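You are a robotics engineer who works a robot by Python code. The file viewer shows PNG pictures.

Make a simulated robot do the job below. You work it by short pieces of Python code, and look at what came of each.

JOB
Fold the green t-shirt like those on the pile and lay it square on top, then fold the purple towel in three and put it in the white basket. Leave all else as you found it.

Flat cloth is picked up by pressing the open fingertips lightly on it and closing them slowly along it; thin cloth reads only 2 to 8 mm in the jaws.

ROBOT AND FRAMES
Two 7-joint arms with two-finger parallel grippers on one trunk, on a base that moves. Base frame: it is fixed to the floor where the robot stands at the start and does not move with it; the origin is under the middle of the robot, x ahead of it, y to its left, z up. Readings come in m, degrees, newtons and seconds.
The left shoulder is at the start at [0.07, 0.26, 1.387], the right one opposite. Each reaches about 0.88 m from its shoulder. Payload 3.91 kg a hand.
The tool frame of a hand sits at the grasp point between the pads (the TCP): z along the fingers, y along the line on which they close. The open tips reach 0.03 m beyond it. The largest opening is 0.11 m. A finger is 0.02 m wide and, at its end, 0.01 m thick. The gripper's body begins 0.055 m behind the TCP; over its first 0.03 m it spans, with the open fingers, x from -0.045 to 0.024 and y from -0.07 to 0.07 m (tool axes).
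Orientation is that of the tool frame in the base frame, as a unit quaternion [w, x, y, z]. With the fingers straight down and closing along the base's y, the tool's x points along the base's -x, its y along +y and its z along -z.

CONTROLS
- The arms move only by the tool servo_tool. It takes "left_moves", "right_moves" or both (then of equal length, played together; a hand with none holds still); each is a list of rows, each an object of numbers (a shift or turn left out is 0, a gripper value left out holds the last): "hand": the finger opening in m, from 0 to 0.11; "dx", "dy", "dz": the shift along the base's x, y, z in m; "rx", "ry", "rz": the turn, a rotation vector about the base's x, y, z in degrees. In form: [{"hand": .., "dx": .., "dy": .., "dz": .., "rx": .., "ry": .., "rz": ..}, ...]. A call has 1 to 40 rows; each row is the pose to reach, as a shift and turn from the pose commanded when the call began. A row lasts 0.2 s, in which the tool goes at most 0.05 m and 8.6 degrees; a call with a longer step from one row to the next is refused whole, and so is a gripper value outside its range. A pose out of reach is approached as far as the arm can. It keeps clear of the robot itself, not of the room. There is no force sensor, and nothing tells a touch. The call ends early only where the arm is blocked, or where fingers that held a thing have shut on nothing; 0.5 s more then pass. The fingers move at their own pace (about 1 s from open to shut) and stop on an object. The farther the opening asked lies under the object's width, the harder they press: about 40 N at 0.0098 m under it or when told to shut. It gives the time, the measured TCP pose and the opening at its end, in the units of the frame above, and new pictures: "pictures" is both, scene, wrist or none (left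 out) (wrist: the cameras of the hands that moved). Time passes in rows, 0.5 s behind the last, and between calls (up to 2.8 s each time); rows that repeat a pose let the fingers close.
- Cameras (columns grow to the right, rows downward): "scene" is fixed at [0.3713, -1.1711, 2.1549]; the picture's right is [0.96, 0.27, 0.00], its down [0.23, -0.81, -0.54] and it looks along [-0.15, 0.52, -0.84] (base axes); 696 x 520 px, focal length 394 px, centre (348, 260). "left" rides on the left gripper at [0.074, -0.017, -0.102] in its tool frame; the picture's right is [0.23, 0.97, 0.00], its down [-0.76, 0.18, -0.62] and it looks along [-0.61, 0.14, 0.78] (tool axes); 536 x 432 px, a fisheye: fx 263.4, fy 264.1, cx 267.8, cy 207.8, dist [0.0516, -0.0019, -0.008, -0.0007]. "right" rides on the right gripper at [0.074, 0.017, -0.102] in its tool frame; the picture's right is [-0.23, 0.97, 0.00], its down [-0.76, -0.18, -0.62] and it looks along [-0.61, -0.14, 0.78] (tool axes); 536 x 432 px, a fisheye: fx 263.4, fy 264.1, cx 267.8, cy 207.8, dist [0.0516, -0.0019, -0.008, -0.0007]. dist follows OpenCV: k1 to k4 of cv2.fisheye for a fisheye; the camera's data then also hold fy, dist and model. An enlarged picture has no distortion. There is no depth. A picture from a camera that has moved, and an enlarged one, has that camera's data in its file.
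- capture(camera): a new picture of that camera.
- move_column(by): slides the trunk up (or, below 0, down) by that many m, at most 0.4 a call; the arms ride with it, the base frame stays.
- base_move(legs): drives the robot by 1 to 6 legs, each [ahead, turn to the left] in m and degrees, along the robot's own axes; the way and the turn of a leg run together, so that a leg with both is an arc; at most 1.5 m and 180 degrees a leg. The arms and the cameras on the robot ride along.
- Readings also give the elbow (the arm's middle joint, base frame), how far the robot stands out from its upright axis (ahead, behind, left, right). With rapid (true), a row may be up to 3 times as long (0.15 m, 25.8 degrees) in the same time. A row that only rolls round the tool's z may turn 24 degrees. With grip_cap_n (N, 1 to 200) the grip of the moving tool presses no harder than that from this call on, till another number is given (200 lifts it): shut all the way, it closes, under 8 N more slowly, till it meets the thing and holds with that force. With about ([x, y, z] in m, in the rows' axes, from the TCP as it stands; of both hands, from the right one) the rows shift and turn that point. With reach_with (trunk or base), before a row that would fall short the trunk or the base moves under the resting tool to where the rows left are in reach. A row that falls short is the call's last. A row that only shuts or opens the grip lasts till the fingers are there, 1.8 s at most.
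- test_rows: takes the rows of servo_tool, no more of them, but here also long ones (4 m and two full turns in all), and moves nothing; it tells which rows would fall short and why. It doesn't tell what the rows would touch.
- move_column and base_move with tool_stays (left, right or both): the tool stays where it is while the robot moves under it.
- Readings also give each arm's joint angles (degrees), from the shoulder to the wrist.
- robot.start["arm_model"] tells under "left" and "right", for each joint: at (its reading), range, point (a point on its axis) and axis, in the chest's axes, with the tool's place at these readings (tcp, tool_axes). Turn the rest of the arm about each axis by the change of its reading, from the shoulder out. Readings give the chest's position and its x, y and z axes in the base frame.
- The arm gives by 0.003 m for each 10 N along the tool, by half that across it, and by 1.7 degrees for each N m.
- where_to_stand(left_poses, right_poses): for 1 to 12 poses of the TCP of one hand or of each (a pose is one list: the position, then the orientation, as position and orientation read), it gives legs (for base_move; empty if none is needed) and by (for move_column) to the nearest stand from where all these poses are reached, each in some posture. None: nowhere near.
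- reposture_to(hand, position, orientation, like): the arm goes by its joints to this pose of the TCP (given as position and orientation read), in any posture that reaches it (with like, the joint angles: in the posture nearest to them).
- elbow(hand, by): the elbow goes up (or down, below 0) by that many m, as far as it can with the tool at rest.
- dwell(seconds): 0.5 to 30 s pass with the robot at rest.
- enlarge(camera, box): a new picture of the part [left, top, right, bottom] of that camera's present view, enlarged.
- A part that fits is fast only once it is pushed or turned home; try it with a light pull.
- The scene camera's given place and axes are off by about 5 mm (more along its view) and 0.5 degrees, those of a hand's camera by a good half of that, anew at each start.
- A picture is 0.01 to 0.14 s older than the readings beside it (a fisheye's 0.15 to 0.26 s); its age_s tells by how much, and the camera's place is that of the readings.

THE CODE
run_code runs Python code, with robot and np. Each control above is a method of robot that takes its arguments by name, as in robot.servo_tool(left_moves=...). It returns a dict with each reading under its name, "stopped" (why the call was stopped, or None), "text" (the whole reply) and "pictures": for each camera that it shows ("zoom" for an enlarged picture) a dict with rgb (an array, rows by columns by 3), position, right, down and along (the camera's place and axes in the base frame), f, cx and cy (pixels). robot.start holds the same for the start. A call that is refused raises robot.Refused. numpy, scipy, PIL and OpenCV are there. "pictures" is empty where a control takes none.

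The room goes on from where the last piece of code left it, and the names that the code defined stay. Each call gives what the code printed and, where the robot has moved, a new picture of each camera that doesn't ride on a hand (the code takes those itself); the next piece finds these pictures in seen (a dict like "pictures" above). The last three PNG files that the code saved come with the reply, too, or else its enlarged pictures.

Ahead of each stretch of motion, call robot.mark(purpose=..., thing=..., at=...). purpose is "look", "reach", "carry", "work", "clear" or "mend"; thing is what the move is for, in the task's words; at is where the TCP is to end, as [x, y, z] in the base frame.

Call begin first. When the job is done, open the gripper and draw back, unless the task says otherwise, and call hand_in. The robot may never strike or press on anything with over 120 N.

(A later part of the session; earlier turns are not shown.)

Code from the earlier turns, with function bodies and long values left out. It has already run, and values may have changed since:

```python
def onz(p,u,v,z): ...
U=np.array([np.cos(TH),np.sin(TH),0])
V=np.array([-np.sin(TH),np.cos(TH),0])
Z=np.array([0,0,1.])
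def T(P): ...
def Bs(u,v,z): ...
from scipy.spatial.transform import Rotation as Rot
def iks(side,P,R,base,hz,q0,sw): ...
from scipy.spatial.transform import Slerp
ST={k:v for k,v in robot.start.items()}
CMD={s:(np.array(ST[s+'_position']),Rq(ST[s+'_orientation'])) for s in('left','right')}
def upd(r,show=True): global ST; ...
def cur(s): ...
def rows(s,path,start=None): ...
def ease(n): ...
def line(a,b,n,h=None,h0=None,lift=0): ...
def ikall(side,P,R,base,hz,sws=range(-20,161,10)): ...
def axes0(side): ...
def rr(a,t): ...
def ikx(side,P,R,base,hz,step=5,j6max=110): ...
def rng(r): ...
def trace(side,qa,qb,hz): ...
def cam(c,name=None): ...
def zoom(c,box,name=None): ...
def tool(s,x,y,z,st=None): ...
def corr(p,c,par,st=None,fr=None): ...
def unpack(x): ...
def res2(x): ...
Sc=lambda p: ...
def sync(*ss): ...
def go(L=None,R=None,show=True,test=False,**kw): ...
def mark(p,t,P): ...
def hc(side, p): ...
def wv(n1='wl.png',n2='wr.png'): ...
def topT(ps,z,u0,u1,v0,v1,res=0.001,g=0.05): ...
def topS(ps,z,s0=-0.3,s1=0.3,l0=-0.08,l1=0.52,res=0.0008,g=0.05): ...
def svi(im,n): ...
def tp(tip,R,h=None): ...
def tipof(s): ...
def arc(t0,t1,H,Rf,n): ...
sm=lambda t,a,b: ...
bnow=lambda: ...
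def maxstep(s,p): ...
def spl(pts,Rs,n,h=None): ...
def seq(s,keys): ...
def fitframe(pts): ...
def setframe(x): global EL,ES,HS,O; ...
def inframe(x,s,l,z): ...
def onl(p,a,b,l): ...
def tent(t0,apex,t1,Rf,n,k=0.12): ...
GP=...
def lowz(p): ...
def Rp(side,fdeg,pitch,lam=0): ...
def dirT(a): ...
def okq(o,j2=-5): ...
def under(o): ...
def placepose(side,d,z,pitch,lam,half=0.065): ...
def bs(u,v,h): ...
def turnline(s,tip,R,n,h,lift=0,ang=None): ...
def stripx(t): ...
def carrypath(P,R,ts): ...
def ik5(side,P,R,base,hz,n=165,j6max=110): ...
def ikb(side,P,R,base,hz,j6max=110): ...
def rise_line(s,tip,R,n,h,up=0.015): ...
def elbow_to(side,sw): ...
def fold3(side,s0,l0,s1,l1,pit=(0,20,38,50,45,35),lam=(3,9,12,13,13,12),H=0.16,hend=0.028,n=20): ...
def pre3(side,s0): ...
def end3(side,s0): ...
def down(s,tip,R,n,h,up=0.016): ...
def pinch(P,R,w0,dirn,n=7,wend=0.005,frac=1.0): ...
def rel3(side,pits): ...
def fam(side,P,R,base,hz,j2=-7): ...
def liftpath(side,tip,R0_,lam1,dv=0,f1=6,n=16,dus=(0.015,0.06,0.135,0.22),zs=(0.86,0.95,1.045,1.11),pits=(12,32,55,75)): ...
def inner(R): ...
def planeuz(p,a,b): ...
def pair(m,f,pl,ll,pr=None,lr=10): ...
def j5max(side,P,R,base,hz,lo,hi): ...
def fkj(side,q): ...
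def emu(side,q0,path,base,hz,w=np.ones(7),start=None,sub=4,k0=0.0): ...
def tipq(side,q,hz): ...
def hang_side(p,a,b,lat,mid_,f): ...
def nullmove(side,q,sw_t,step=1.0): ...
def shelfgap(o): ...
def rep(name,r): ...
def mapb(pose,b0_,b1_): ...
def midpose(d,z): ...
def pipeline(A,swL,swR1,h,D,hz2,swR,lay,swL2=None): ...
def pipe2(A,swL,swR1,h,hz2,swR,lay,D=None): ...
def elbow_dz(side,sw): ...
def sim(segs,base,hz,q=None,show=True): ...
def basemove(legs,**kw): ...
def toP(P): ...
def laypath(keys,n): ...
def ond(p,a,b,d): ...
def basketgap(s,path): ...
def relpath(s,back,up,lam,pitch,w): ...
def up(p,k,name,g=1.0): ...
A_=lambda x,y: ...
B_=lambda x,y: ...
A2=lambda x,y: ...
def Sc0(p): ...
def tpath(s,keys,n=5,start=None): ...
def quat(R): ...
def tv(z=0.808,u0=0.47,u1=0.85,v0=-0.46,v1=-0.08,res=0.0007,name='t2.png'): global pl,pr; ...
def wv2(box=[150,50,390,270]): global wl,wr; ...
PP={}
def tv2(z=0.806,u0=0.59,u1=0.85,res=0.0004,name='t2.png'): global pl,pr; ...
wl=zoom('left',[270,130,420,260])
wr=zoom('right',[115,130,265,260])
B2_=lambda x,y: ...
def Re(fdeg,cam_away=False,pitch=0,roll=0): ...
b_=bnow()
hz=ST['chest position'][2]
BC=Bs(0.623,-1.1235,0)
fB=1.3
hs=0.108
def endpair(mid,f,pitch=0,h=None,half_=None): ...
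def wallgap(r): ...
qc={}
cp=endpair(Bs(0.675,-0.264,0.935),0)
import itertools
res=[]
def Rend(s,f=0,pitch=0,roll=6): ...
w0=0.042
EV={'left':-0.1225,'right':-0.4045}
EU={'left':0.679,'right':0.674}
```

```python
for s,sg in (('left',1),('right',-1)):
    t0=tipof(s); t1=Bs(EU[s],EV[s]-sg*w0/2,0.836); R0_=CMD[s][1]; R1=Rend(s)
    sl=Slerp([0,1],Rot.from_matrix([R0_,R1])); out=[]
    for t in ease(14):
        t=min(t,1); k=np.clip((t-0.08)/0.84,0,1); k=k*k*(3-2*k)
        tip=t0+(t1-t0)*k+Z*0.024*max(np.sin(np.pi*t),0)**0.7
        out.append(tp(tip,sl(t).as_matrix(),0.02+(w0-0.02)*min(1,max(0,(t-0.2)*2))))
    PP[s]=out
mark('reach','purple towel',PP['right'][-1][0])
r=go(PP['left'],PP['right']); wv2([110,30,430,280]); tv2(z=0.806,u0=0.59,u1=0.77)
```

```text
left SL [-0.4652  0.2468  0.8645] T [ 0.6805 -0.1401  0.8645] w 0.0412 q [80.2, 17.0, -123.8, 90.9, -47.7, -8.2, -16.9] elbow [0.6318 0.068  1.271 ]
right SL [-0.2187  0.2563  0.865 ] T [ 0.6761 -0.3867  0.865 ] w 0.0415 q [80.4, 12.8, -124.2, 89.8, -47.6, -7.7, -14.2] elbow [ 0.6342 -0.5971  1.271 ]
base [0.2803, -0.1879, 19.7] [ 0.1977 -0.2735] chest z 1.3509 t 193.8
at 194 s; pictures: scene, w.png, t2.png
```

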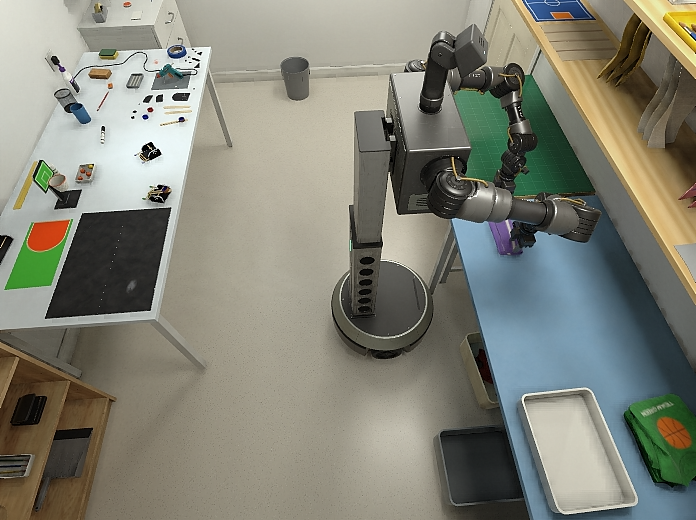

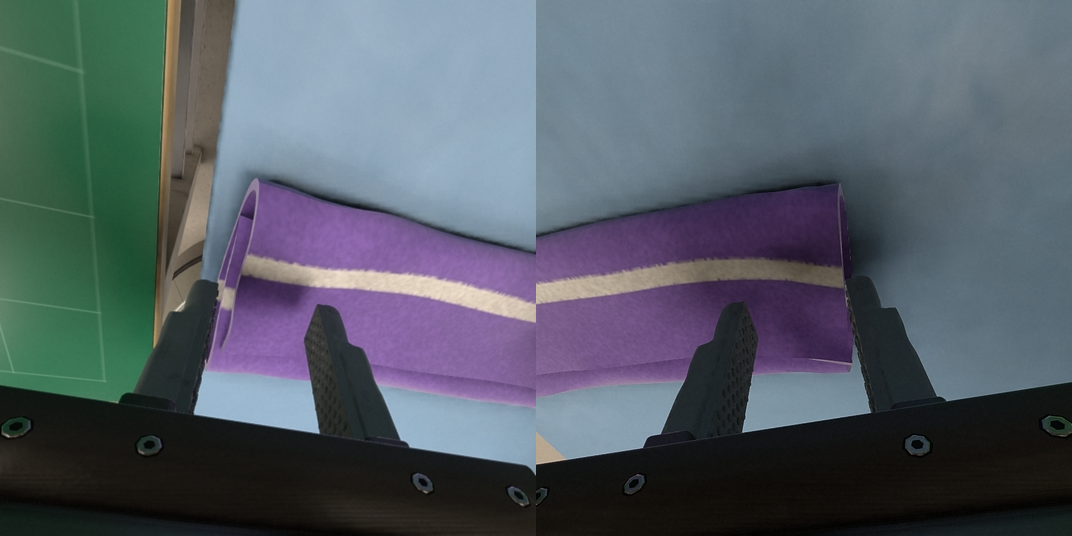

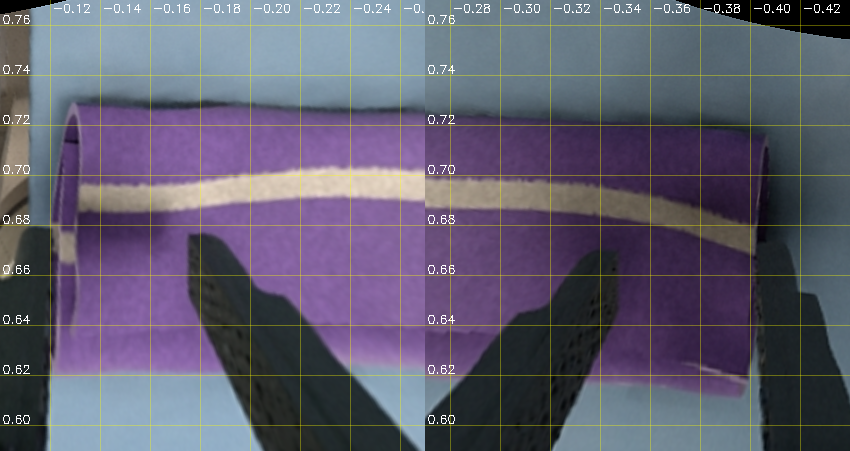

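```python
for s,sg in (('left',1),('right',-1)):
    R_=Rend(s); tip=Bs(EU[s],EV[s]-sg*w0/2,0.8058); P_=tp(tip,R_)[0]
    PP[s]=[(P_+Z*0.017,R_,w0),(P_+Z*0.006,R_,w0),(P_,R_,w0),(P_,R_,w0)]+pinch(P_,R_,w0,-sg*V,n=8,wend=0.012)
mark('reach','purple towel',PP['right'][-1][0])
r=go(PP['left'],PP['right']); wv2([110,30,430,280]); z=zoom('scene',[450,195,560,278],'z.png')
```

```text
left SL [-0.45    0.2476  0.8375] T [ 0.6801 -0.1553  0.8375] w 0.011 q [76.6, 14.1, -123.9, 85.4, -46.3, -8.2, -18.9] elbow [0.6303 0.0494 1.248 ]
right SL [-0.2346  0.2568  0.8386] T [ 0.6754 -0.3709  0.8386] w 0.0116 q [76.0, 10.4, -122.6, 83.9, -47.8, -8.4, -17.2] elbow [ 0.6297 -0.5805  1.243 ]
base [0.2803, -0.1879, 19.7] [ 0.1977 -0.2735] chest z 1.3508 t 196.9
at 197 s; pictures: scene, w.png, z.png
```

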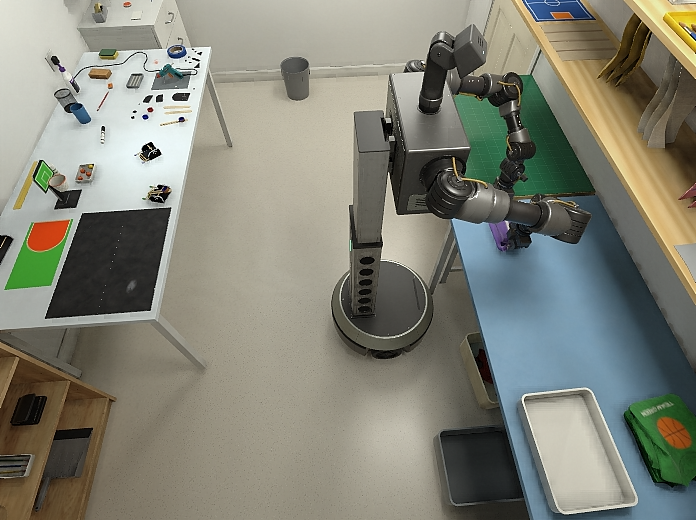

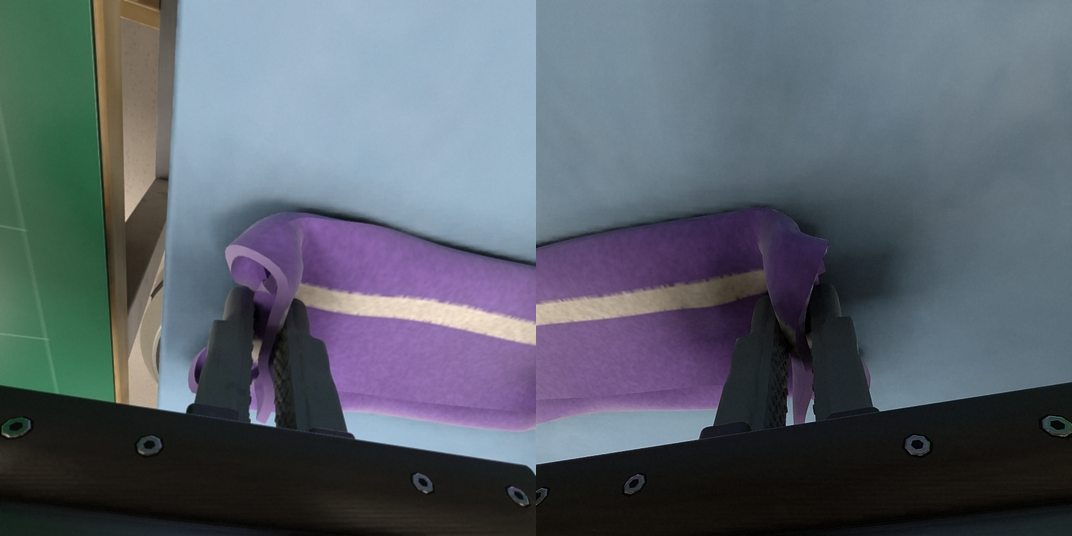

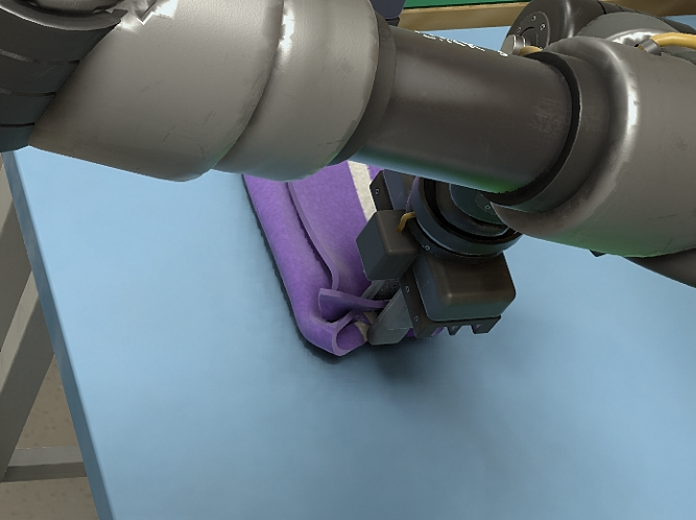

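```python
from scipy.optimize import fsolve
def ep(mid,f,pitch=0,roll=6,hh=0.102,h=None):
    lat=dirT(f+90)
    return {s:tp(mid+sg*lat*hh,Rend(s,f,pitch,roll),h) for s,sg in (('left',1),('right',-1))}
def drive(st,legs,n=14):
    u_,v_,h_=st; out=[(u_,v_,h_)]
    for d,a in legs:
        for k in range(n):
            hm=np.radians(h_+a/n/2); u_+=d/n*np.cos(hm); v_+=d/n*np.sin(hm); h_+=a/n; out.append((u_,v_,h_))
    return out
def btab(): b=bnow(); t=T([b[0],b[1],0]); return (t[0],t[1],b[2]-20.3)
b_=bnow(); hz=ST['chest position'][2]; st=btab(); print(st)
def evalplan(end,cmid,cf,arc,pit,uc,hz2=None,show=True):
    hz2=hz2 or hz
    cp=ep(cmid,cf); rr_={}
    for s in cp:
        a=CMD[s]; p=line(a,(a[0]+Z*0.05,a[1]),2)+line((a[0]+Z*0.05,a[1]),cp[s][:2],4); rr_[s]=emu(s,ST[s+'_joint angles'],p,b_,hz,sub=2)
    def F(x): e=drive(st,[(0,x[0]),(x[1],0),(arc,end[2]-st[2]-x[0])])[-1]; return [e[0]-end[0],e[1]-end[1]]
    x=fsolve(F,[-105,0.4]); legs=[(0,x[0]),(x[1],0),(arc,end[2]-st[2]-x[0])]; path=drive(st,legs)
    wg=sg_=bg=9
    for u_,v_,h_ in path:
        B=bs(u_,v_,h_); bg=min(bg,np.hypot(max(0.39-u_,0),max(v_+0.945,0))-0.29)
        for s in cp:
            o=rr_[s][-1]; m={k:mapb((o[k],np.eye(3)),b_,B)[0] for k in 'EJW'}
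            P_,R_=mapb(cp[s][:2],b_,B)
            wg=min(wg,wallgap([m]),min((P_+GP@R_.T)@V)+1.365); sg_=min(sg_,shelfgap(m))
    B=bs(*end); C_=Bs(uc,-1.1235,0); txt=[]
    for s in cp:
        a=mapb(cp[s][:2],b_,B); r0=emu(s,rr_[s][-1]['q'],[(a[0],a[1],None)],B,hz2,sub=3)
        h1=ep(C_+Z*0.925,1,pit,3)[s]; h2=ep(C_+Z*0.818,1,pit,3)[s]
        r=r0+emu(s,r0[-1]['q'],line(a,h1[:2],6)+line(h1[:2],h2[:2],3),B,hz2,sub=2); Q=np.array([o['q'] for o in rr_[s]+r])
        txt.append('%s err %.3f j2 %d j4 %d j3 %d j5 %d wall %.3f shelf %.2f'%(s[0],max(o['err'] for o in r),Q[:,1].min(),Q[:,3].min(),np.abs(Q[:,2]).max(),np.abs(Q[:,4]).max(),wallgap(r),min(map(shelfgap,r))))
    if show: print(end,'legs',np.round(legs,2).tolist(),'drive wall %.3f shelf %.3f bin %.3f'%(wg,sg_,bg),txt)
    return legs,cp
for end in [(0.10,-0.775,-35),(0.11,-0.76,-37),(0.12,-0.748,-38),(0.12,-0.748,-36)]:
    for pit,uc in ((12,0.595),(18,0.60)):
        evalplan(end,Bs(0.665,-0.215,0.925),6,0.16,pit,uc)
```

```text
(np.float64(0.19797329699483704), np.float64(-0.2767747706655974), -0.6000000000000014)
(0.1, -0.775, -35) legs [[0.0, -110.96], [0.38, 0.0], [0.16, 76.56]] drive wall 0.018 shelf 0.009 bin 0.046 ['l err 0.000 j2 0 j4 72 j3 122 j5 66 wall 0.290 shelf 0.10', 'r err 0.000 j2 -4 j4 34 j3 135 j5 57 wall 0.032 shelf 0.25']
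(0.1, -0.775, -35) legs [[0.0, -110.96], [0.38, 0.0], [0.16, 76.56]] drive wall 0.018 shelf 0.009 bin 0.046 ['l err 0.000 j2 -1 j4 73 j3 124 j5 68 wall 0.284 shelf 0.10', 'r err 0.000 j2 0 j4 44 j3 131 j5 57 wall 0.024 shelf 0.27']
(0.11, -0.76, -37) legs [[0.0, -110.23], [0.36, 0.0], [0.16, 73.83]] drive wall 0.031 shelf 0.009 bin 0.046 ['l err 0.000 j2 0 j4 72 j3 122 j5 66 wall 0.289 shelf 0.09', 'r err 0.000 j2 -6 j4 30 j3 137 j5 57 wall 0.041 shelf 0.25']
(0.11, -0.76, -37) legs [[0.0, -110.23], [0.36, 0.0], [0.16, 73.83]] drive wall 0.031 shelf 0.009 bin 0.046 ['l err 0.000 j2 -1 j4 72 j3 124 j5 69 wall 0.284 shelf 0.09', 'r err 0.000 j2 0 j4 41 j3 132 j5 57 wall 0.036 shelf 0.27']
(0.12, -0.748, -38) legs [[0.0, -109.42], [0.35, 0.0], [0.16, 72.02]] drive wall 0.042 shelf 0.009 bin 0.044 ['l err 0.000 j2 0 j4 71 j3 122 j5 67 wall 0.289 shelf 0.08', 'r err 0.000 j2 -6 j4 30 j3 137 j5 57 wall 0.049 shelf 0.25']
(0.12, -0.748, -38) legs [[0.0, -109.42], [0.35, 0.0], [0.16, 72.02]] drive wall 0.042 shelf 0.009 bin 0.044 ['l err 0.000 j2 -2 j4 72 j3 124 j5 70 wall 0.283 shelf 0.08', 'r err 0.000 j2 0 j4 40 j3 132 j5 57 wall 0.043 shelf 0.27']
(0.12, -0.748, -36) legs [[0.0, -109.66], [0.35, 0.0], [0.16, 74.26]] drive wall 0.044 shelf 0.009 bin 0.044 ['l err 0.000 j2 -2 j4 69 j3 122 j5 67 wall 0.290 shelf 0.08', 'r err 0.000 j2 -1 j4 37 j3 135 j5 57 wall 0.049 shelf 0.25']
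(0.12, -0.748, -36) legs [[0.0, -109.66], [0.35, 0.0], [0.16, 74.26]] drive wall 0.044 shelf 0.009 bin 0.044 ['l err 0.000 j2 -5 j4 69 j3 124 j5 69 wall 0.285 shelf 0.08', 'r err 0.000 j2 3 j4 45 j3 131 j5 57 wall 0.037 shelf 0.27']
at 197 s; pictures: none, as the robot has not moved
```

```python
def evalplan(end,cmid,cf,arc,pit,uc,back=-0.2,hz2=None,show=True):
    hz2=hz2 or hz
    cp=ep(cmid,cf); rr_={}
    for s in cp:
        a=CMD[s]; p=line(a,(a[0]+Z*0.05,a[1]),2)+line((a[0]+Z*0.05,a[1]),cp[s][:2],4); rr_[s]=emu(s,ST[s+'_joint angles'],p,b_,hz,sub=2)
    mk=lambda x:[(back,x[0]),(x[1],0),(arc,end[2]-st[2]-x[0])]
    def F(x): e=drive(st,mk(x))[-1]; return [e[0]-end[0],e[1]-end[1]]
    x=fsolve(F,[-95,0.4]); legs=mk(x); path=drive(st,legs)
    wg=sg_=bg=9; who=None
    for u_,v_,h_ in path:
        B=bs(u_,v_,h_); bg=min(bg,np.hypot(max(0.39-u_,0),max(v_+0.945,0))-0.29)
        for s in cp:
            o=rr_[s][-1]; m={k:mapb((o[k],np.eye(3)),b_,B)[0] for k in 'EJW'}
            P_,R_=mapb(cp[s][:2],b_,B); g1,g2=wallgap([m]),min((P_+GP@R_.T)@V)+1.365
            if min(g1,g2)<wg: who=(s,'arm' if g1<g2 else 'hand',round(h_))
            wg=min(wg,g1,g2); sg_=min(sg_,shelfgap(m))
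    B=bs(*end); C_=Bs(uc,-1.1235,0); txt=[]
    for s in cp:
        a=mapb(cp[s][:2],b_,B); r0=emu(s,rr_[s][-1]['q'],[(a[0],a[1],None)],B,hz2,sub=3)
        h1=ep(C_+Z*0.925,1,pit,2)[s]; h2=ep(C_+Z*0.818,1,pit,2)[s]
        r=r0+emu(s,r0[-1]['q'],line(a,h1[:2],6)+line(h1[:2],h2[:2],3),B,hz2,sub=2); Q=np.array([o['q'] for o in rr_[s]+r])
        txt.append('%s err %.3f j2 %d j4 %d j3 %d wall %.3f shelf %.2f'%(s[0],max(o['err'] for o in r),Q[:,1].min(),Q[:,3].min(),np.abs(Q[:,2]).max(),wallgap(r),min(map(shelfgap,r))))
    if show: print(end,pit,uc,'legs',np.round(legs,2).tolist(),'drive wall %.3f %s shelf %.3f bin %.3f'%(wg,who,sg_,bg),txt)
    return legs,cp
for end in [(0.12,-0.748,-36),(0.135,-0.73,-37),(0.135,-0.73,-39),(0.15,-0.71,-40)]:
    for pit,uc in ((12,0.595),(17,0.595)):
        evalplan(end,Bs(0.655,-0.20,0.925),6,0.2,pit,uc)
```

```text
(0.12, -0.748, -36) 12 0.595 legs [[-0.2, -94.41], [0.43, 0.0], [0.2, 59.01]] drive wall 0.061 ('right', 'arm', -44) shelf 0.073 bin 0.044 ['l err 0.000 j2 -3 j4 67 j3 123 wall 0.285 shelf 0.08', 'r err 0.000 j2 -1 j4 38 j3 134 wall 0.053 shelf 0.25']
(0.12, -0.748, -36) 17 0.595 legs [[-0.2, -94.41], [0.43, 0.0], [0.2, 59.01]] drive wall 0.061 ('right', 'arm', -44) shelf 0.073 bin 0.044 ['l err 0.000 j2 -5 j4 68 j3 125 wall 0.281 shelf 0.08', 'r err 0.000 j2 3 j4 47 j3 131 wall 0.039 shelf 0.27']
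(0.135, -0.73, -37) 12 0.595 legs [[-0.2, -92.41], [0.41, 0.0], [0.2, 56.01]] drive wall 0.078 ('right', 'arm', -45) shelf 0.065 bin 0.044 ['l err 0.000 j2 -5 j4 65 j3 123 wall 0.285 shelf 0.06', 'r err 0.000 j2 0 j4 39 j3 134 wall 0.062 shelf 0.25']
(0.135, -0.73, -37) 17 0.595 legs [[-0.2, -92.41], [0.41, 0.0], [0.2, 56.01]] drive wall 0.078 ('right', 'arm', -45) shelf 0.065 bin 0.044 ['l err 0.000 j2 -8 j4 66 j3 125 wall 0.281 shelf 0.06', 'r err 0.000 j2 4 j4 47 j3 131 wall 0.047 shelf 0.27']
(0.135, -0.73, -39) 12 0.595 legs [[-0.2, -92.04], [0.41, 0.0], [0.2, 53.64]] drive wall 0.074 ('right', 'arm', -43) shelf 0.062 bin 0.044 ['l err 0.000 j2 -3 j4 68 j3 123 wall 0.284 shelf 0.06', 'r err 0.000 j2 -4 j4 32 j3 137 wall 0.066 shelf 0.25']
(0.135, -0.73, -39) 17 0.595 legs [[-0.2, -92.04], [0.41, 0.0], [0.2, 53.64]] drive wall 0.074 ('right', 'arm', -43) shelf 0.062 bin 0.044 ['l err 0.000 j2 -5 j4 69 j3 124 wall 0.280 shelf 0.06', 'r err 0.000 j2 1 j4 43 j3 132 wall 0.055 shelf 0.27']
(0.15, -0.71, -40) 12 0.595 legs [[-0.2, -89.82], [0.39, 0.0], [0.2, 50.42]] drive wall 0.092 ('right', 'arm', -44) shelf 0.047 bin 0.046 ['l err 0.000 j2 -5 j4 66 j3 123 wall 0.285 shelf 0.05', 'r err 0.000 j2 -3 j4 32 j3 137 wall 0.071 shelf 0.25']
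(0.15, -0.71, -40) 17 0.595 legs [[-0.2, -89.82], [0.39, 0.0], [0.2, 50.42]] drive wall 0.092 ('right', 'arm', -44) shelf 0.047 bin 0.046 ['l err 0.000 j2 -8 j4 66 j3 125 wall 0.280 shelf 0.05', 'r err 0.000 j2 2 j4 43 j3 132 wall 0.067 shelf 0.27']
at 197 s; pictures: none, as the robot has not moved
```

```python
END=(0.133,-0.733,-37.5)
legs,cp=evalplan(END,Bs(0.655,-0.205,0.93),6,0.2,13,0.595)
m0=(tipof('left')+tipof('right'))/2; d0=tipof('left')-tipof('right'); f0=np.degrees(np.arctan2(-d0@U,d0@V)); h0=np.linalg.norm(d0)/2; print(f0,h0)
m1=Bs(0.655,-0.205,0.93); PP={'left':[],'right':[]}
for t in ease(9):
    t=min(t,1); k=t**2*(2-t) if True else t
    m=m0+(m1-m0)*np.array([0,0,0]); hxy=(m1-m0)*[1,1,0]*t**2; m=m0+hxy+Z*(m1[2]-m0[2])*t
    f_=f0+(6-f0)*t**2; hh=h0+(0.102-h0)*min(1,t*3); lat=dirT(f_+90)
    for s,sg in (('left',1),('right',-1)): PP[s].append(tp(m+sg*lat*hh,Rend(s,6*t**2)))
mark('carry','purple towel',PP['right'][-1][0])
r=go(PP['left'],PP['right']); wv2([90,30,450,280]); z=zoom('scene',[450,175,570,265],'z.png')
```

```text
(0.133, -0.733, -37.5) 13 0.595 legs [[-0.2, -92.57], [0.41, 0.0], [0.2, 55.67]] drive wall 0.070 ('right', 'arm', -45) shelf 0.068 bin 0.043 ['l err 0.000 j2 -5 j4 67 j3 123 wall 0.284 shelf 0.07', 'r err 0.000 j2 0 j4 39 j3 134 wall 0.058 shelf 0.26']
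-1.3639275316029358 0.105029757688
left SL [-0.5053  0.2803  0.9595] T [ 0.6462 -0.1006  0.9595] w 0.0104 q [90.7, 27.2, -120.1, 112.5, -55.9, -10.2, -2.4] elbow [0.62  0.131 1.338]
right SL [-0.2966  0.2632  0.9594] T [ 0.6677 -0.3089  0.9594] w 0.0099 q [88.9, 5.1, -115.9, 95.2, -58.5, -2.4, -6.8] elbow [ 0.6473 -0.5444  1.328 ]
base [0.2803, -0.1879, 19.7] [ 0.1977 -0.2735] chest z 1.3489 t 199.3
at 199 s; pictures: scene, w.png, z.png
```

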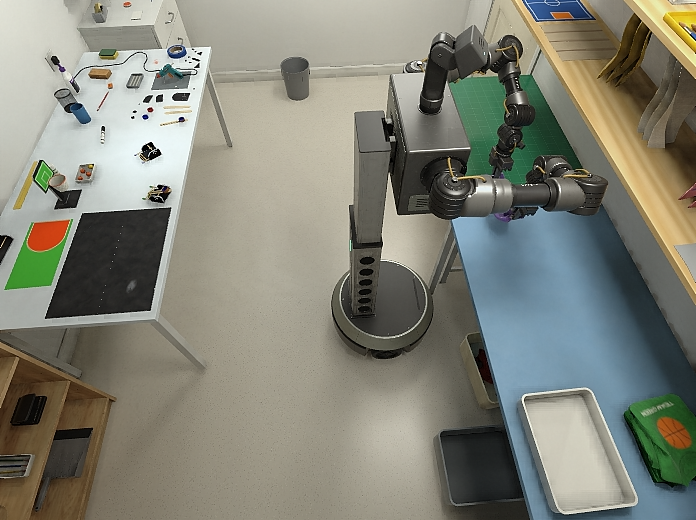

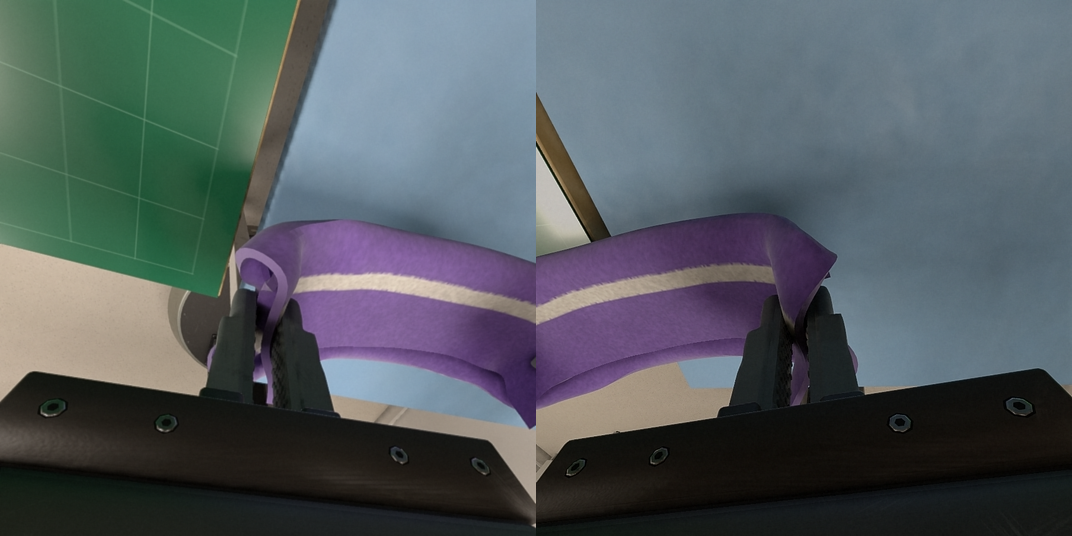

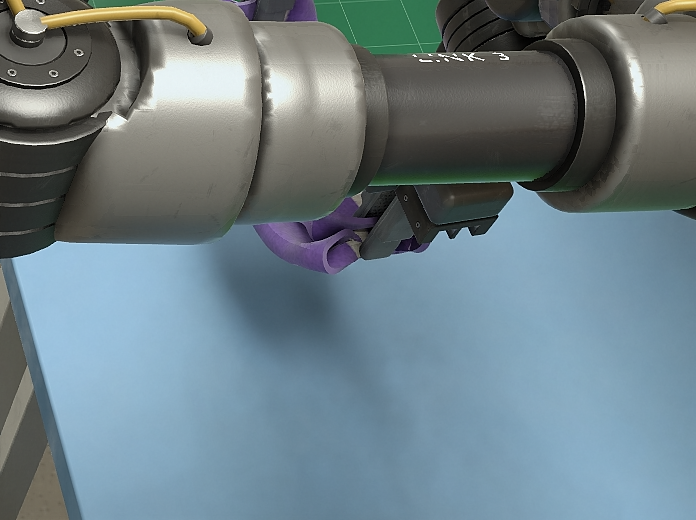

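```python
mark('carry','purple towel',Bs(0.597,-1.225,0.85))
r=basemove([[float(a),float(b)] for a,b in legs]); print(btab())
pl=cam('left','l.png');pr=cam('right','r.png')
```

```text
left SL [0.2528 0.3472 0.9587] T [ 0.5952 -0.86    0.9587] w 0.009 q [90.6, 27.2, -120.0, 112.4, -56.0, -10.2, -2.1] elbow [ 0.7147 -0.6621  1.337 ]
right SL [0.4299 0.4612 0.9588] T [ 0.4849 -1.0395  0.9588] w 0.0087 q [88.8, 5.4, -115.8, 95.4, -58.3, -2.6, -7.3] elbow [ 0.3237 -1.2147  1.328 ]
base [0.3732, -0.6379, -17.7] [ 0.1287 -0.7278] chest z 1.3489 t 208.8
(np.float64(0.13423580665454055), np.float64(-0.7280938732140277), -38.0)
at 209 s; pictures: scene, l.png, r.png
```

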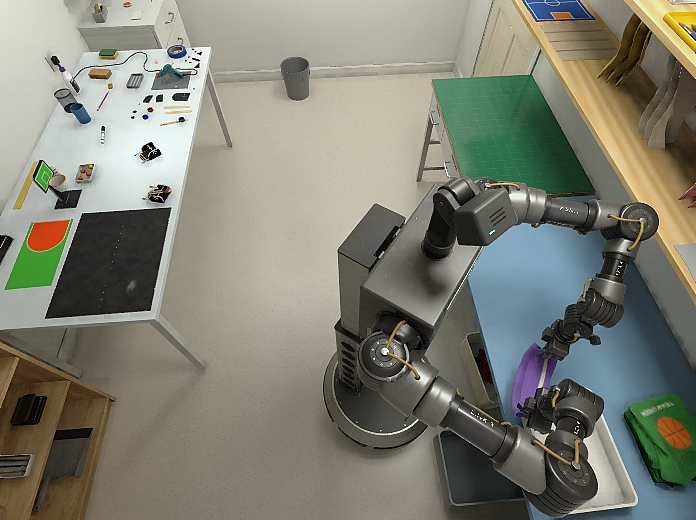

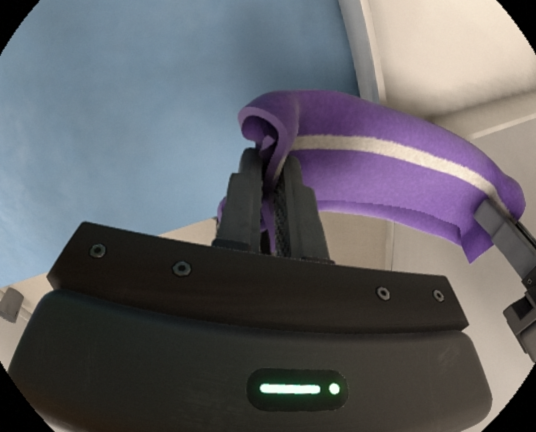

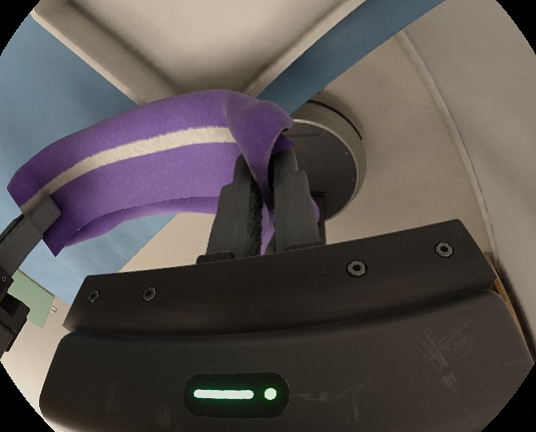

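```python
HR,HL=hc('right',pr),hc('left',pl)
print('skirting',[T(onz(HR,x,y,0)).round(3) for x,y in ((400,35),(450,130),(480,220))])
svi(np.hstack([np.array(topT([HL],0.862,0.46,0.80,-1.25,-0.90,res=0.0007)),np.array(topT([HR],0.862,0.46,0.80,-1.25,-0.90,res=0.0007))]),'t.png')
b_=bnow(); hz=ST['chest position'][2]
m0=(tipof('left')+tipof('right'))/2; d0=tipof('left')-tipof('right'); f0=np.degrees(np.arctan2(-d0@U,d0@V)); print(T(m0),f0)
m1=Bs(0.597,-1.1235,0.925); PP={'left':[],'right':[]}
for t in ease(10):
    t=min(t,1); m=m0+(m1-m0)*t+Z*0.014*np.sin(np.pi*t)
    e=ep(m,f0+(1-f0)*t,12*t,6-4*t)
    for s in PP: PP[s].append(e[s])
for s in PP:
    r_=emu(s,ST[s+'_joint angles'],PP[s]+line(PP[s][-1][:2],(PP[s][-1][0]-Z*0.105,PP[s][-1][1]),3),b_,hz); print(rep(s,r_),wallgap(r_),maxstep(s,PP[s]))
print(go(PP['left'],PP['right'],test=True)[:300])
```

```text
skirting [array([ 0.252, -1.362,  0.   ]), array([-0.23 , -1.348,  0.   ]), array([-0.917, -1.319,  0.   ])]
[ 0.54   -0.9497  0.9289] -31.6011879835402
left err 0.000 j2min -4 j3 123 j5 67 j6 12 j4min 67 shelf 0.068 Ez 1.25 | end sw 129 q [77, -5, -124, 67, -58, -12, 25] 0.2853307669118601 (np.float64(0.021), np.float64(4.5))
right err 0.000 j2min -2 j3 136 j5 57 j6 23 j4min 35 shelf 0.253 Ez 1.23 | end sw 152 q [75, -3, -136, 35, -35, 23, -70] 0.06466987349468734 (np.float64(0.028), np.float64(4.4))
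every row is in reach
at 209 s; pictures: scene, t.png
```

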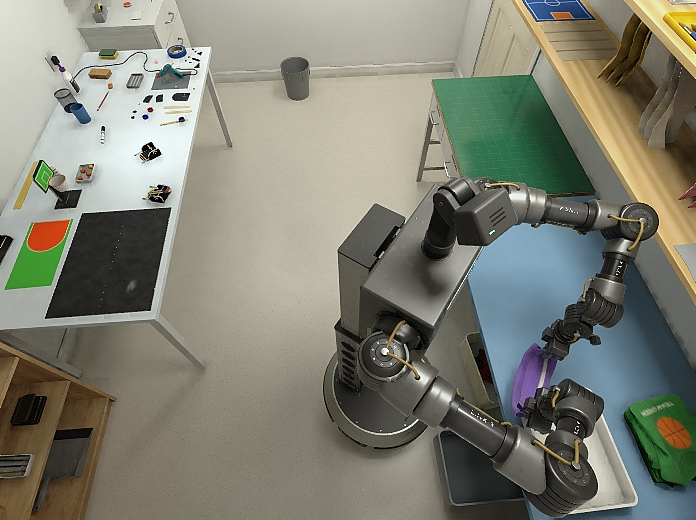

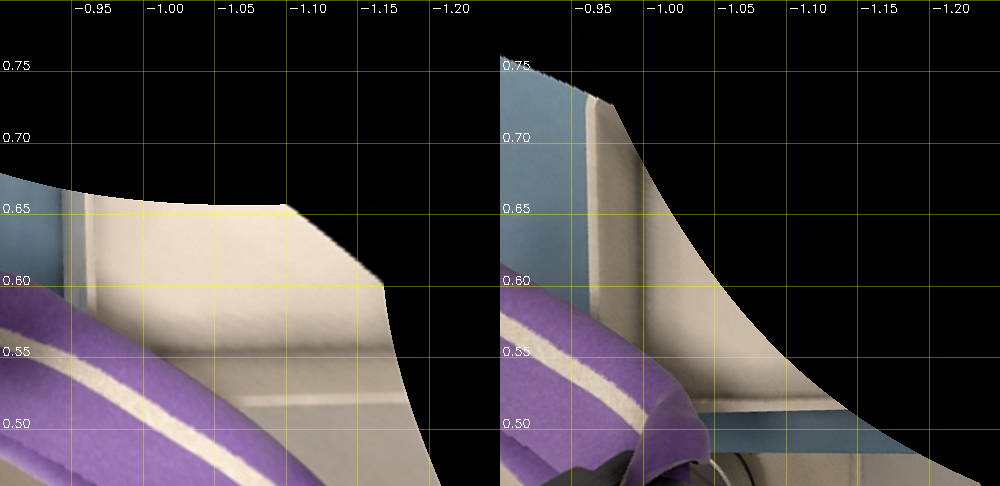

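```python
m1=Bs(0.60,-1.1235,0.925); PP={'left':[],'right':[]}
for t in ease(10):
    t=min(t,1); m=m0+(m1-m0)*t+Z*0.014*np.sin(np.pi*t)
    e=ep(m,f0+(1-f0)*t,13*t,6-4*t)
    for s in PP: PP[s].append(e[s])
mark('carry','purple towel',PP['right'][-1][0]-Z*0.105)
r=go(PP['left'],PP['right'])
pl=cam('left','l.png');pr=cam('right','r.png'); HR,HL=hc('right',pr),hc('left',pl)
svi(np.hstack([np.array(topT([HL],0.862,0.48,0.78,-1.12,-0.92,res=0.0005,g=0.02)),np.array(topT([HR],0.862,0.48,0.78,-1.33,-1.12,res=0.0005,g=0.02))]),'t.png')
```

```text
left SL [0.4131 0.3546 0.9549] T [ 0.5912 -1.0205  0.9549] w 0.0087 q [87.5, -1.5, -116.2, 81.2, -69.4, -10.6, 32.6] elbow [ 0.622  -0.8261  1.319 ]
right SL [0.6189 0.3554 0.9548] T [ 0.5946 -1.2263  0.9548] w 0.0084 q [89.2, 5.3, -128.2, 57.4, -42.6, 15.9, -66.9] elbow [ 0.3217 -1.2172  1.324 ]
base [0.3732, -0.6379, -17.7] [ 0.1287 -0.7278] chest z 1.3489 t 211.4
at 211 s; pictures: scene, l.png, r.png, t.png
```

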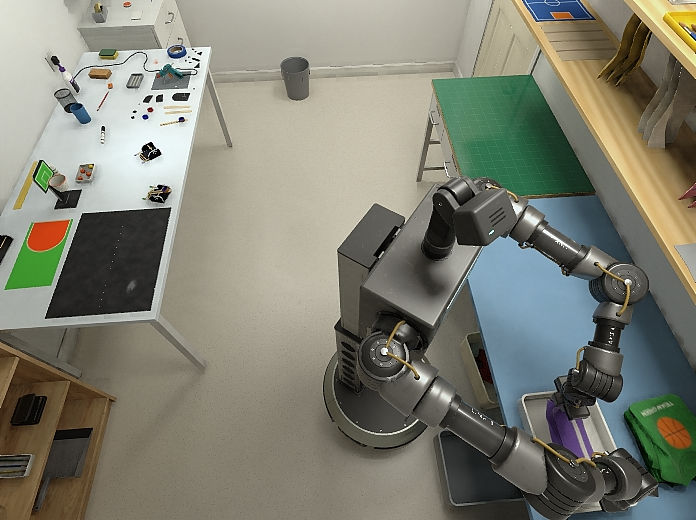

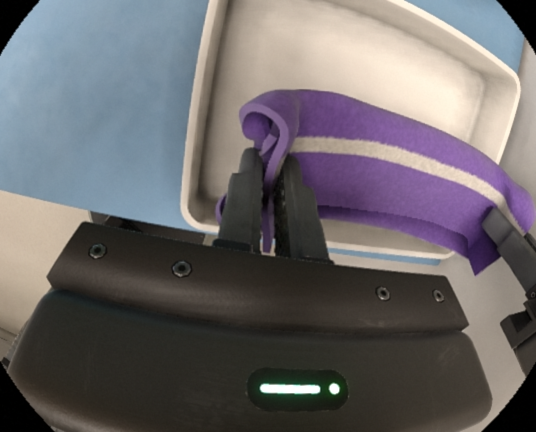

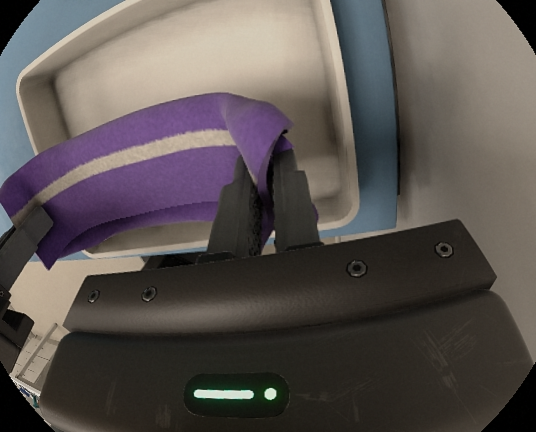

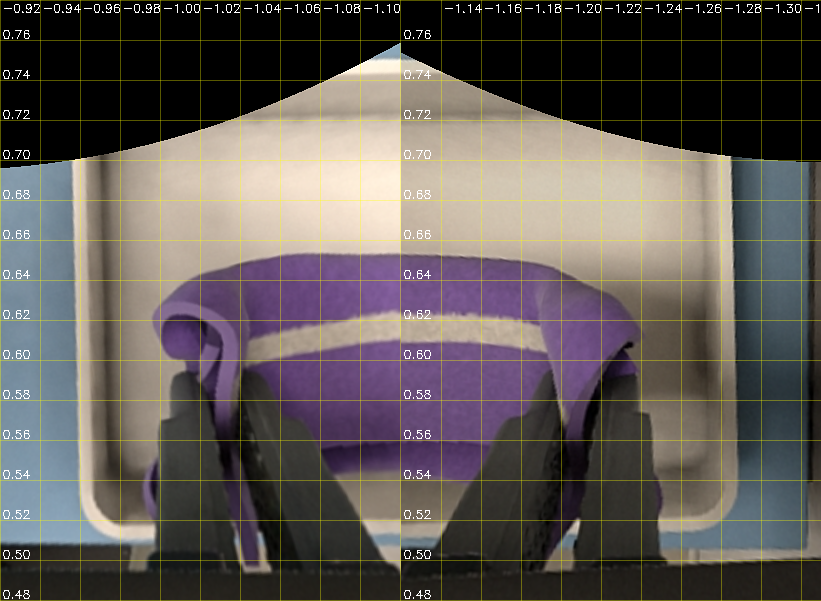

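```python
PP={'left':[],'right':[]}; m0=m1.copy(); m2=Bs(0.603,-1.1225,0.8225)
for t in ease(7):
    t=min(t,1); e=ep(m0+(m2-m0)*t,1,13-1*t,2,hh=0.102+0.002*t)
    for s in PP: PP[s].append(e[s])
sim(PP,b_,hz); tt=go(PP['left'],PP['right'],test=True); print(tt[:200])
if tt.startswith('every'):
    mark('carry','purple towel',PP['right'][-1][0])
    r=go(PP['left'],PP['right']); wv2([90,30,450,280]); z=zoom('scene',[505,380,665,500],'z.png')
```

```text
left err 0.000 j2min -3 j3 122 j5 68 j6 13 j4min 67 shelf 0.151 Ez 1.25 | end sw 128 q [77, -4, -122, 68, -59, -13, 24]
right err 0.000 j2min -4 j3 136 j5 41 j6 25 j4min 31 shelf 0.257 Ez 1.23 | end sw 156 q [74, -4, -136, 31, -36, 25, -72]
every row is in reach
left SL [0.4096 0.3518 0.8519] T [ 0.5939 -1.0169  0.8519] w 0.0087 q [76.9, -3.9, -123.3, 68.2, -58.5, -13.1, 24.6] elbow [ 0.602  -0.8283  1.247 ]
right SL [0.6208 0.3524 0.8528] T [ 0.5977 -1.228   0.8528] w 0.0084 q [72.3, -3.9, -126.1, 26.6, -43.5, 21.4, -82.0] elbow [ 0.339  -1.1532  1.218 ]
base [0.3732, -0.6379, -17.7] [ 0.1287 -0.7278] chest z 1.3492 t 213.3
at 213 s; pictures: scene, w.png, z.png
```

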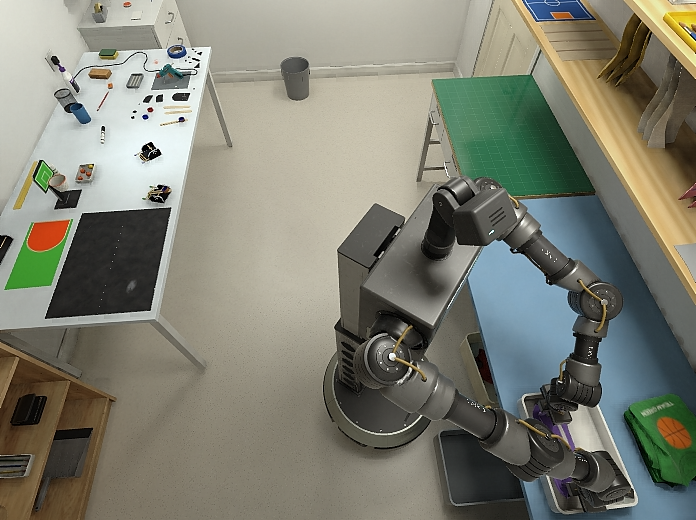

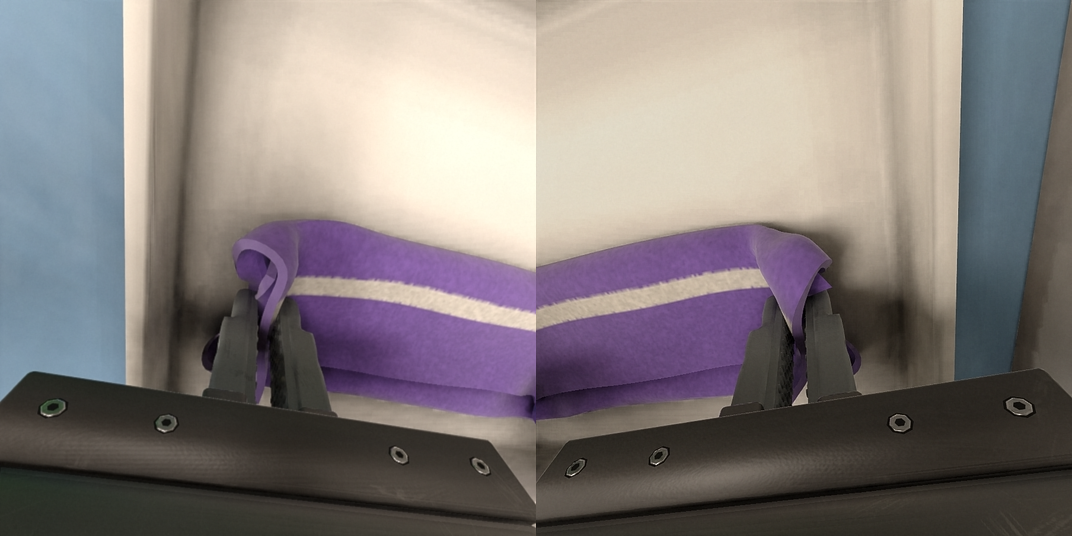

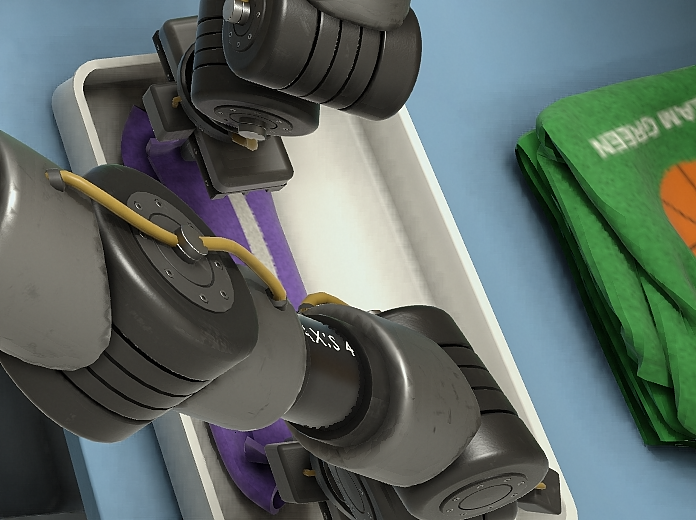

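```python
PP={'left':[],'right':[]}
for hh,z_,w_,pit in [(0.107,0.823,0.016,13),(0.111,0.824,0.023,14),(0.113,0.826,0.027,14),(0.114,0.831,0.027,14),(0.117,0.839,0.027,14),(0.121,0.848,0.027,14),(0.124,0.860,0.027,14),(0.125,0.88,0.027,13),(0.122,0.905,0.03,12),(0.118,0.925,0.035,12)]:
    e=ep(Bs(0.603,-1.1225,z_),1,pit,2,hh=hh,h=w_)
    for s in PP: PP[s].append(e[s])
for s in PP:
    r_=emu(s,ST[s+'_joint angles'],PP[s],b_,hz); print(rep(s,r_),wallgap(r_))
tt=go(PP['left'],PP['right'],test=True); print(tt[:200])
if tt.startswith('every'):
    mark('clear','purple towel',PP['right'][-1][0])
    r=go(PP['left'],PP['right']); wv2([90,30,450,280]); z=zoom('scene',[505,380,665,500],'z.png')
```

```text
left err 0.000 j2min -3 j3 123 j5 68 j6 16 j4min 69 shelf 0.139 Ez 1.25 | end sw 126 q [88, 2, -117, 86, -68, -11, 34] 0.290870057111708
right err 0.000 j2min -3 j3 125 j5 52 j6 20 j4min 27 shelf 0.247 Ez 1.22 | end sw 136 q [85, 5, -118, 47, -52, 15, -79] 0.048979138166745706
every row is in reach
left SL [0.3965 0.3523 0.9543] T [ 0.5931 -1.0038  0.9543] w 0.0348 q [88.3, 1.2, -117.1, 85.4, -68.0, -10.6, 33.9] elbow [ 0.6345 -0.8126  1.323 ]
right SL [0.6351 0.3528 0.9545] T [ 0.5976 -1.2424  0.9545] w 0.0354 q [85.8, 5.2, -120.7, 49.1, -50.0, 15.8, -76.5] elbow [ 0.3218 -1.214   1.305 ]
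base [0.3732, -0.6379, -17.7] [ 0.1287 -0.7278] chest z 1.3485 t 215.7
at 216 s; pictures: scene, w.png, z.png
```

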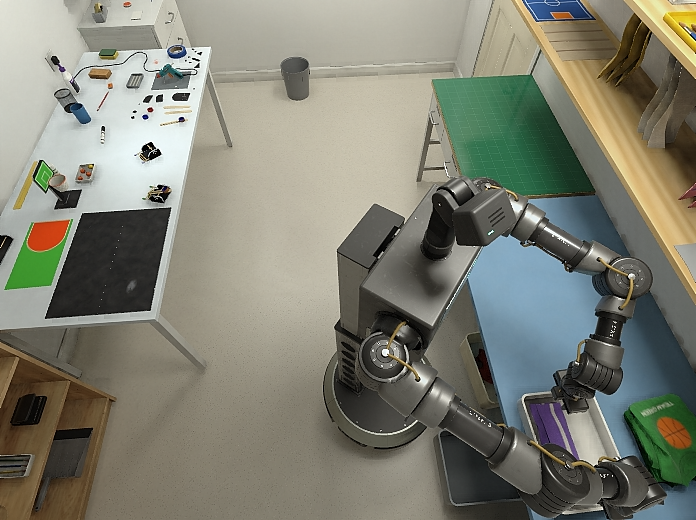

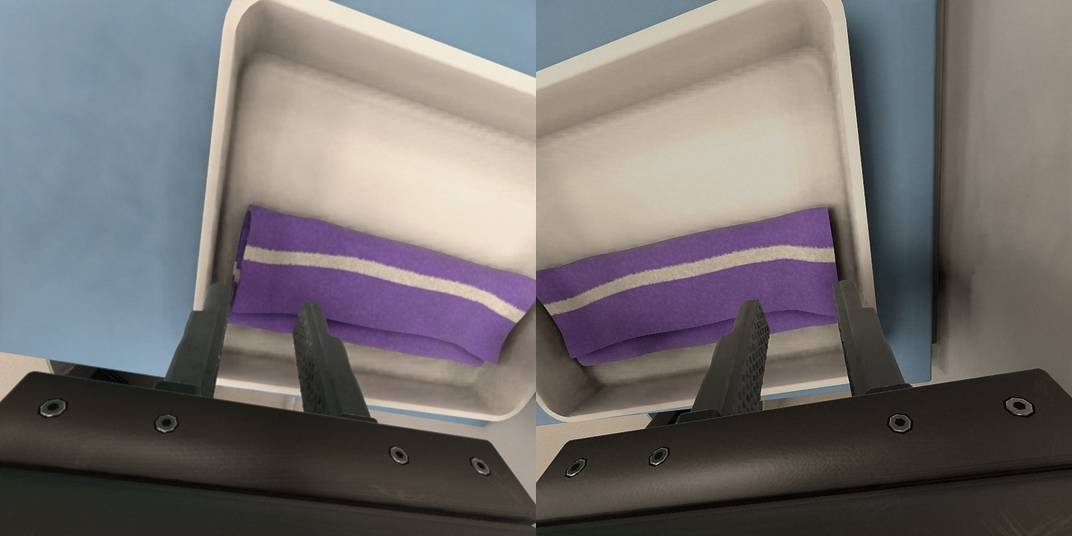

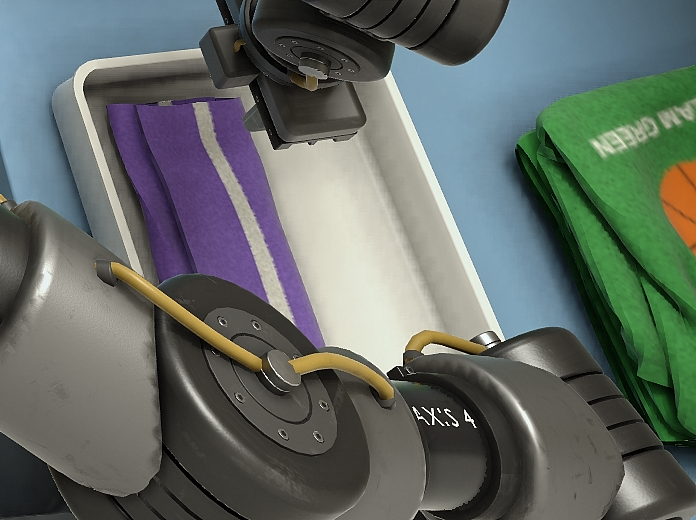

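```python
HL,HR=hc('left',wl),hc('right',wr)
svi(np.vstack([np.array(topT([H],0.82,0.50,0.76,-1.30,-0.95,res=0.0005,g=0.02)) for H in (HL,HR)]),'t.png')
zs2=zoom('scene',[606,385,696,495],'z.png')
```

```text
at 216 s; pictures: t.png, z.png
```

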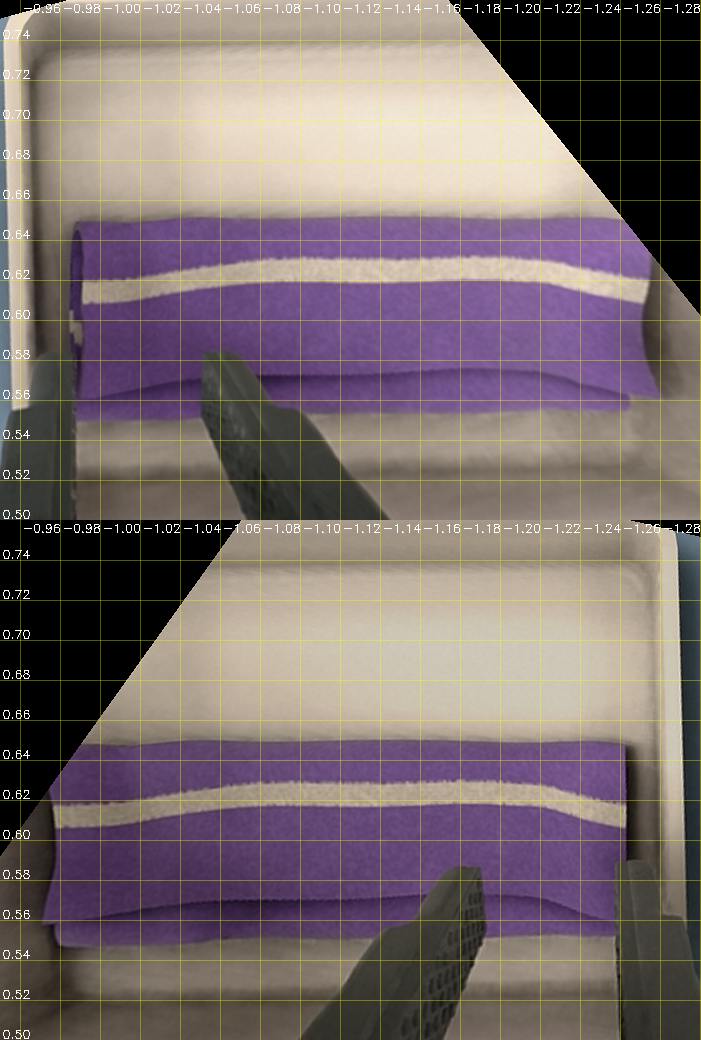

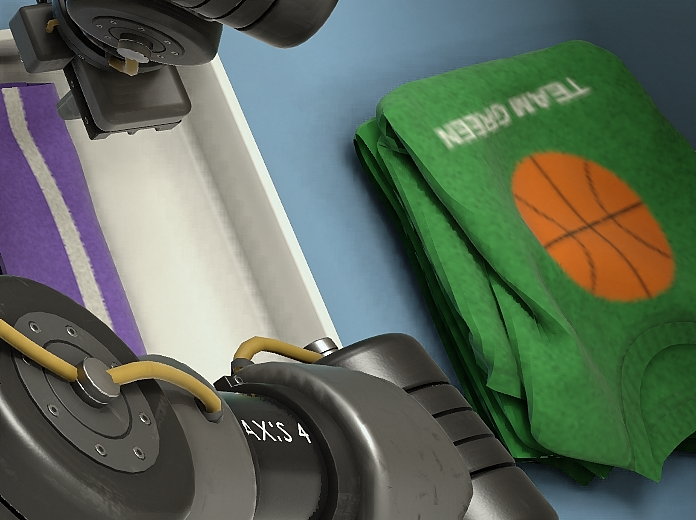

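```python
tg=ep(Bs(0.52,-0.94,1.0),-28,6,0,hh=0.115)
for s in PP:
    PP[s]=line(CMD[s],tg[s][:2],8,h=0.08,h0=0.035,lift=0.01)
    r_=emu(s,ST[s+'_joint angles'],PP[s],b_,hz); print(rep(s,r_),wallgap(r_),maxstep(s,PP[s]),T(r_[-1]['E']))
tt=go(PP['left'],PP['right'],test=True); print(tt[:200])
```

```text
left err 0.000 j2min 3 j3 116 j5 69 j6 13 j4min 90 shelf 0.099 Ez 1.33 | end sw 126 q [99, 24, -117, 129, -69, -13, 22] 0.3155172113800546 (np.float64(0.03), np.float64(4.6)) [ 0.7078 -0.6844  1.3904]
right err 0.000 j2min 6 j3 118 j5 75 j6 11 j4min 56 shelf 0.253 Ez 1.32 | end sw 116 q [92, 6, -105, 108, -75, -8, 1] 0.04505027010125873 (np.float64(0.041), np.float64(4.7)) [ 0.3209 -1.2188  1.3563]
every row is in reach
at 216 s; pictures: scene
```

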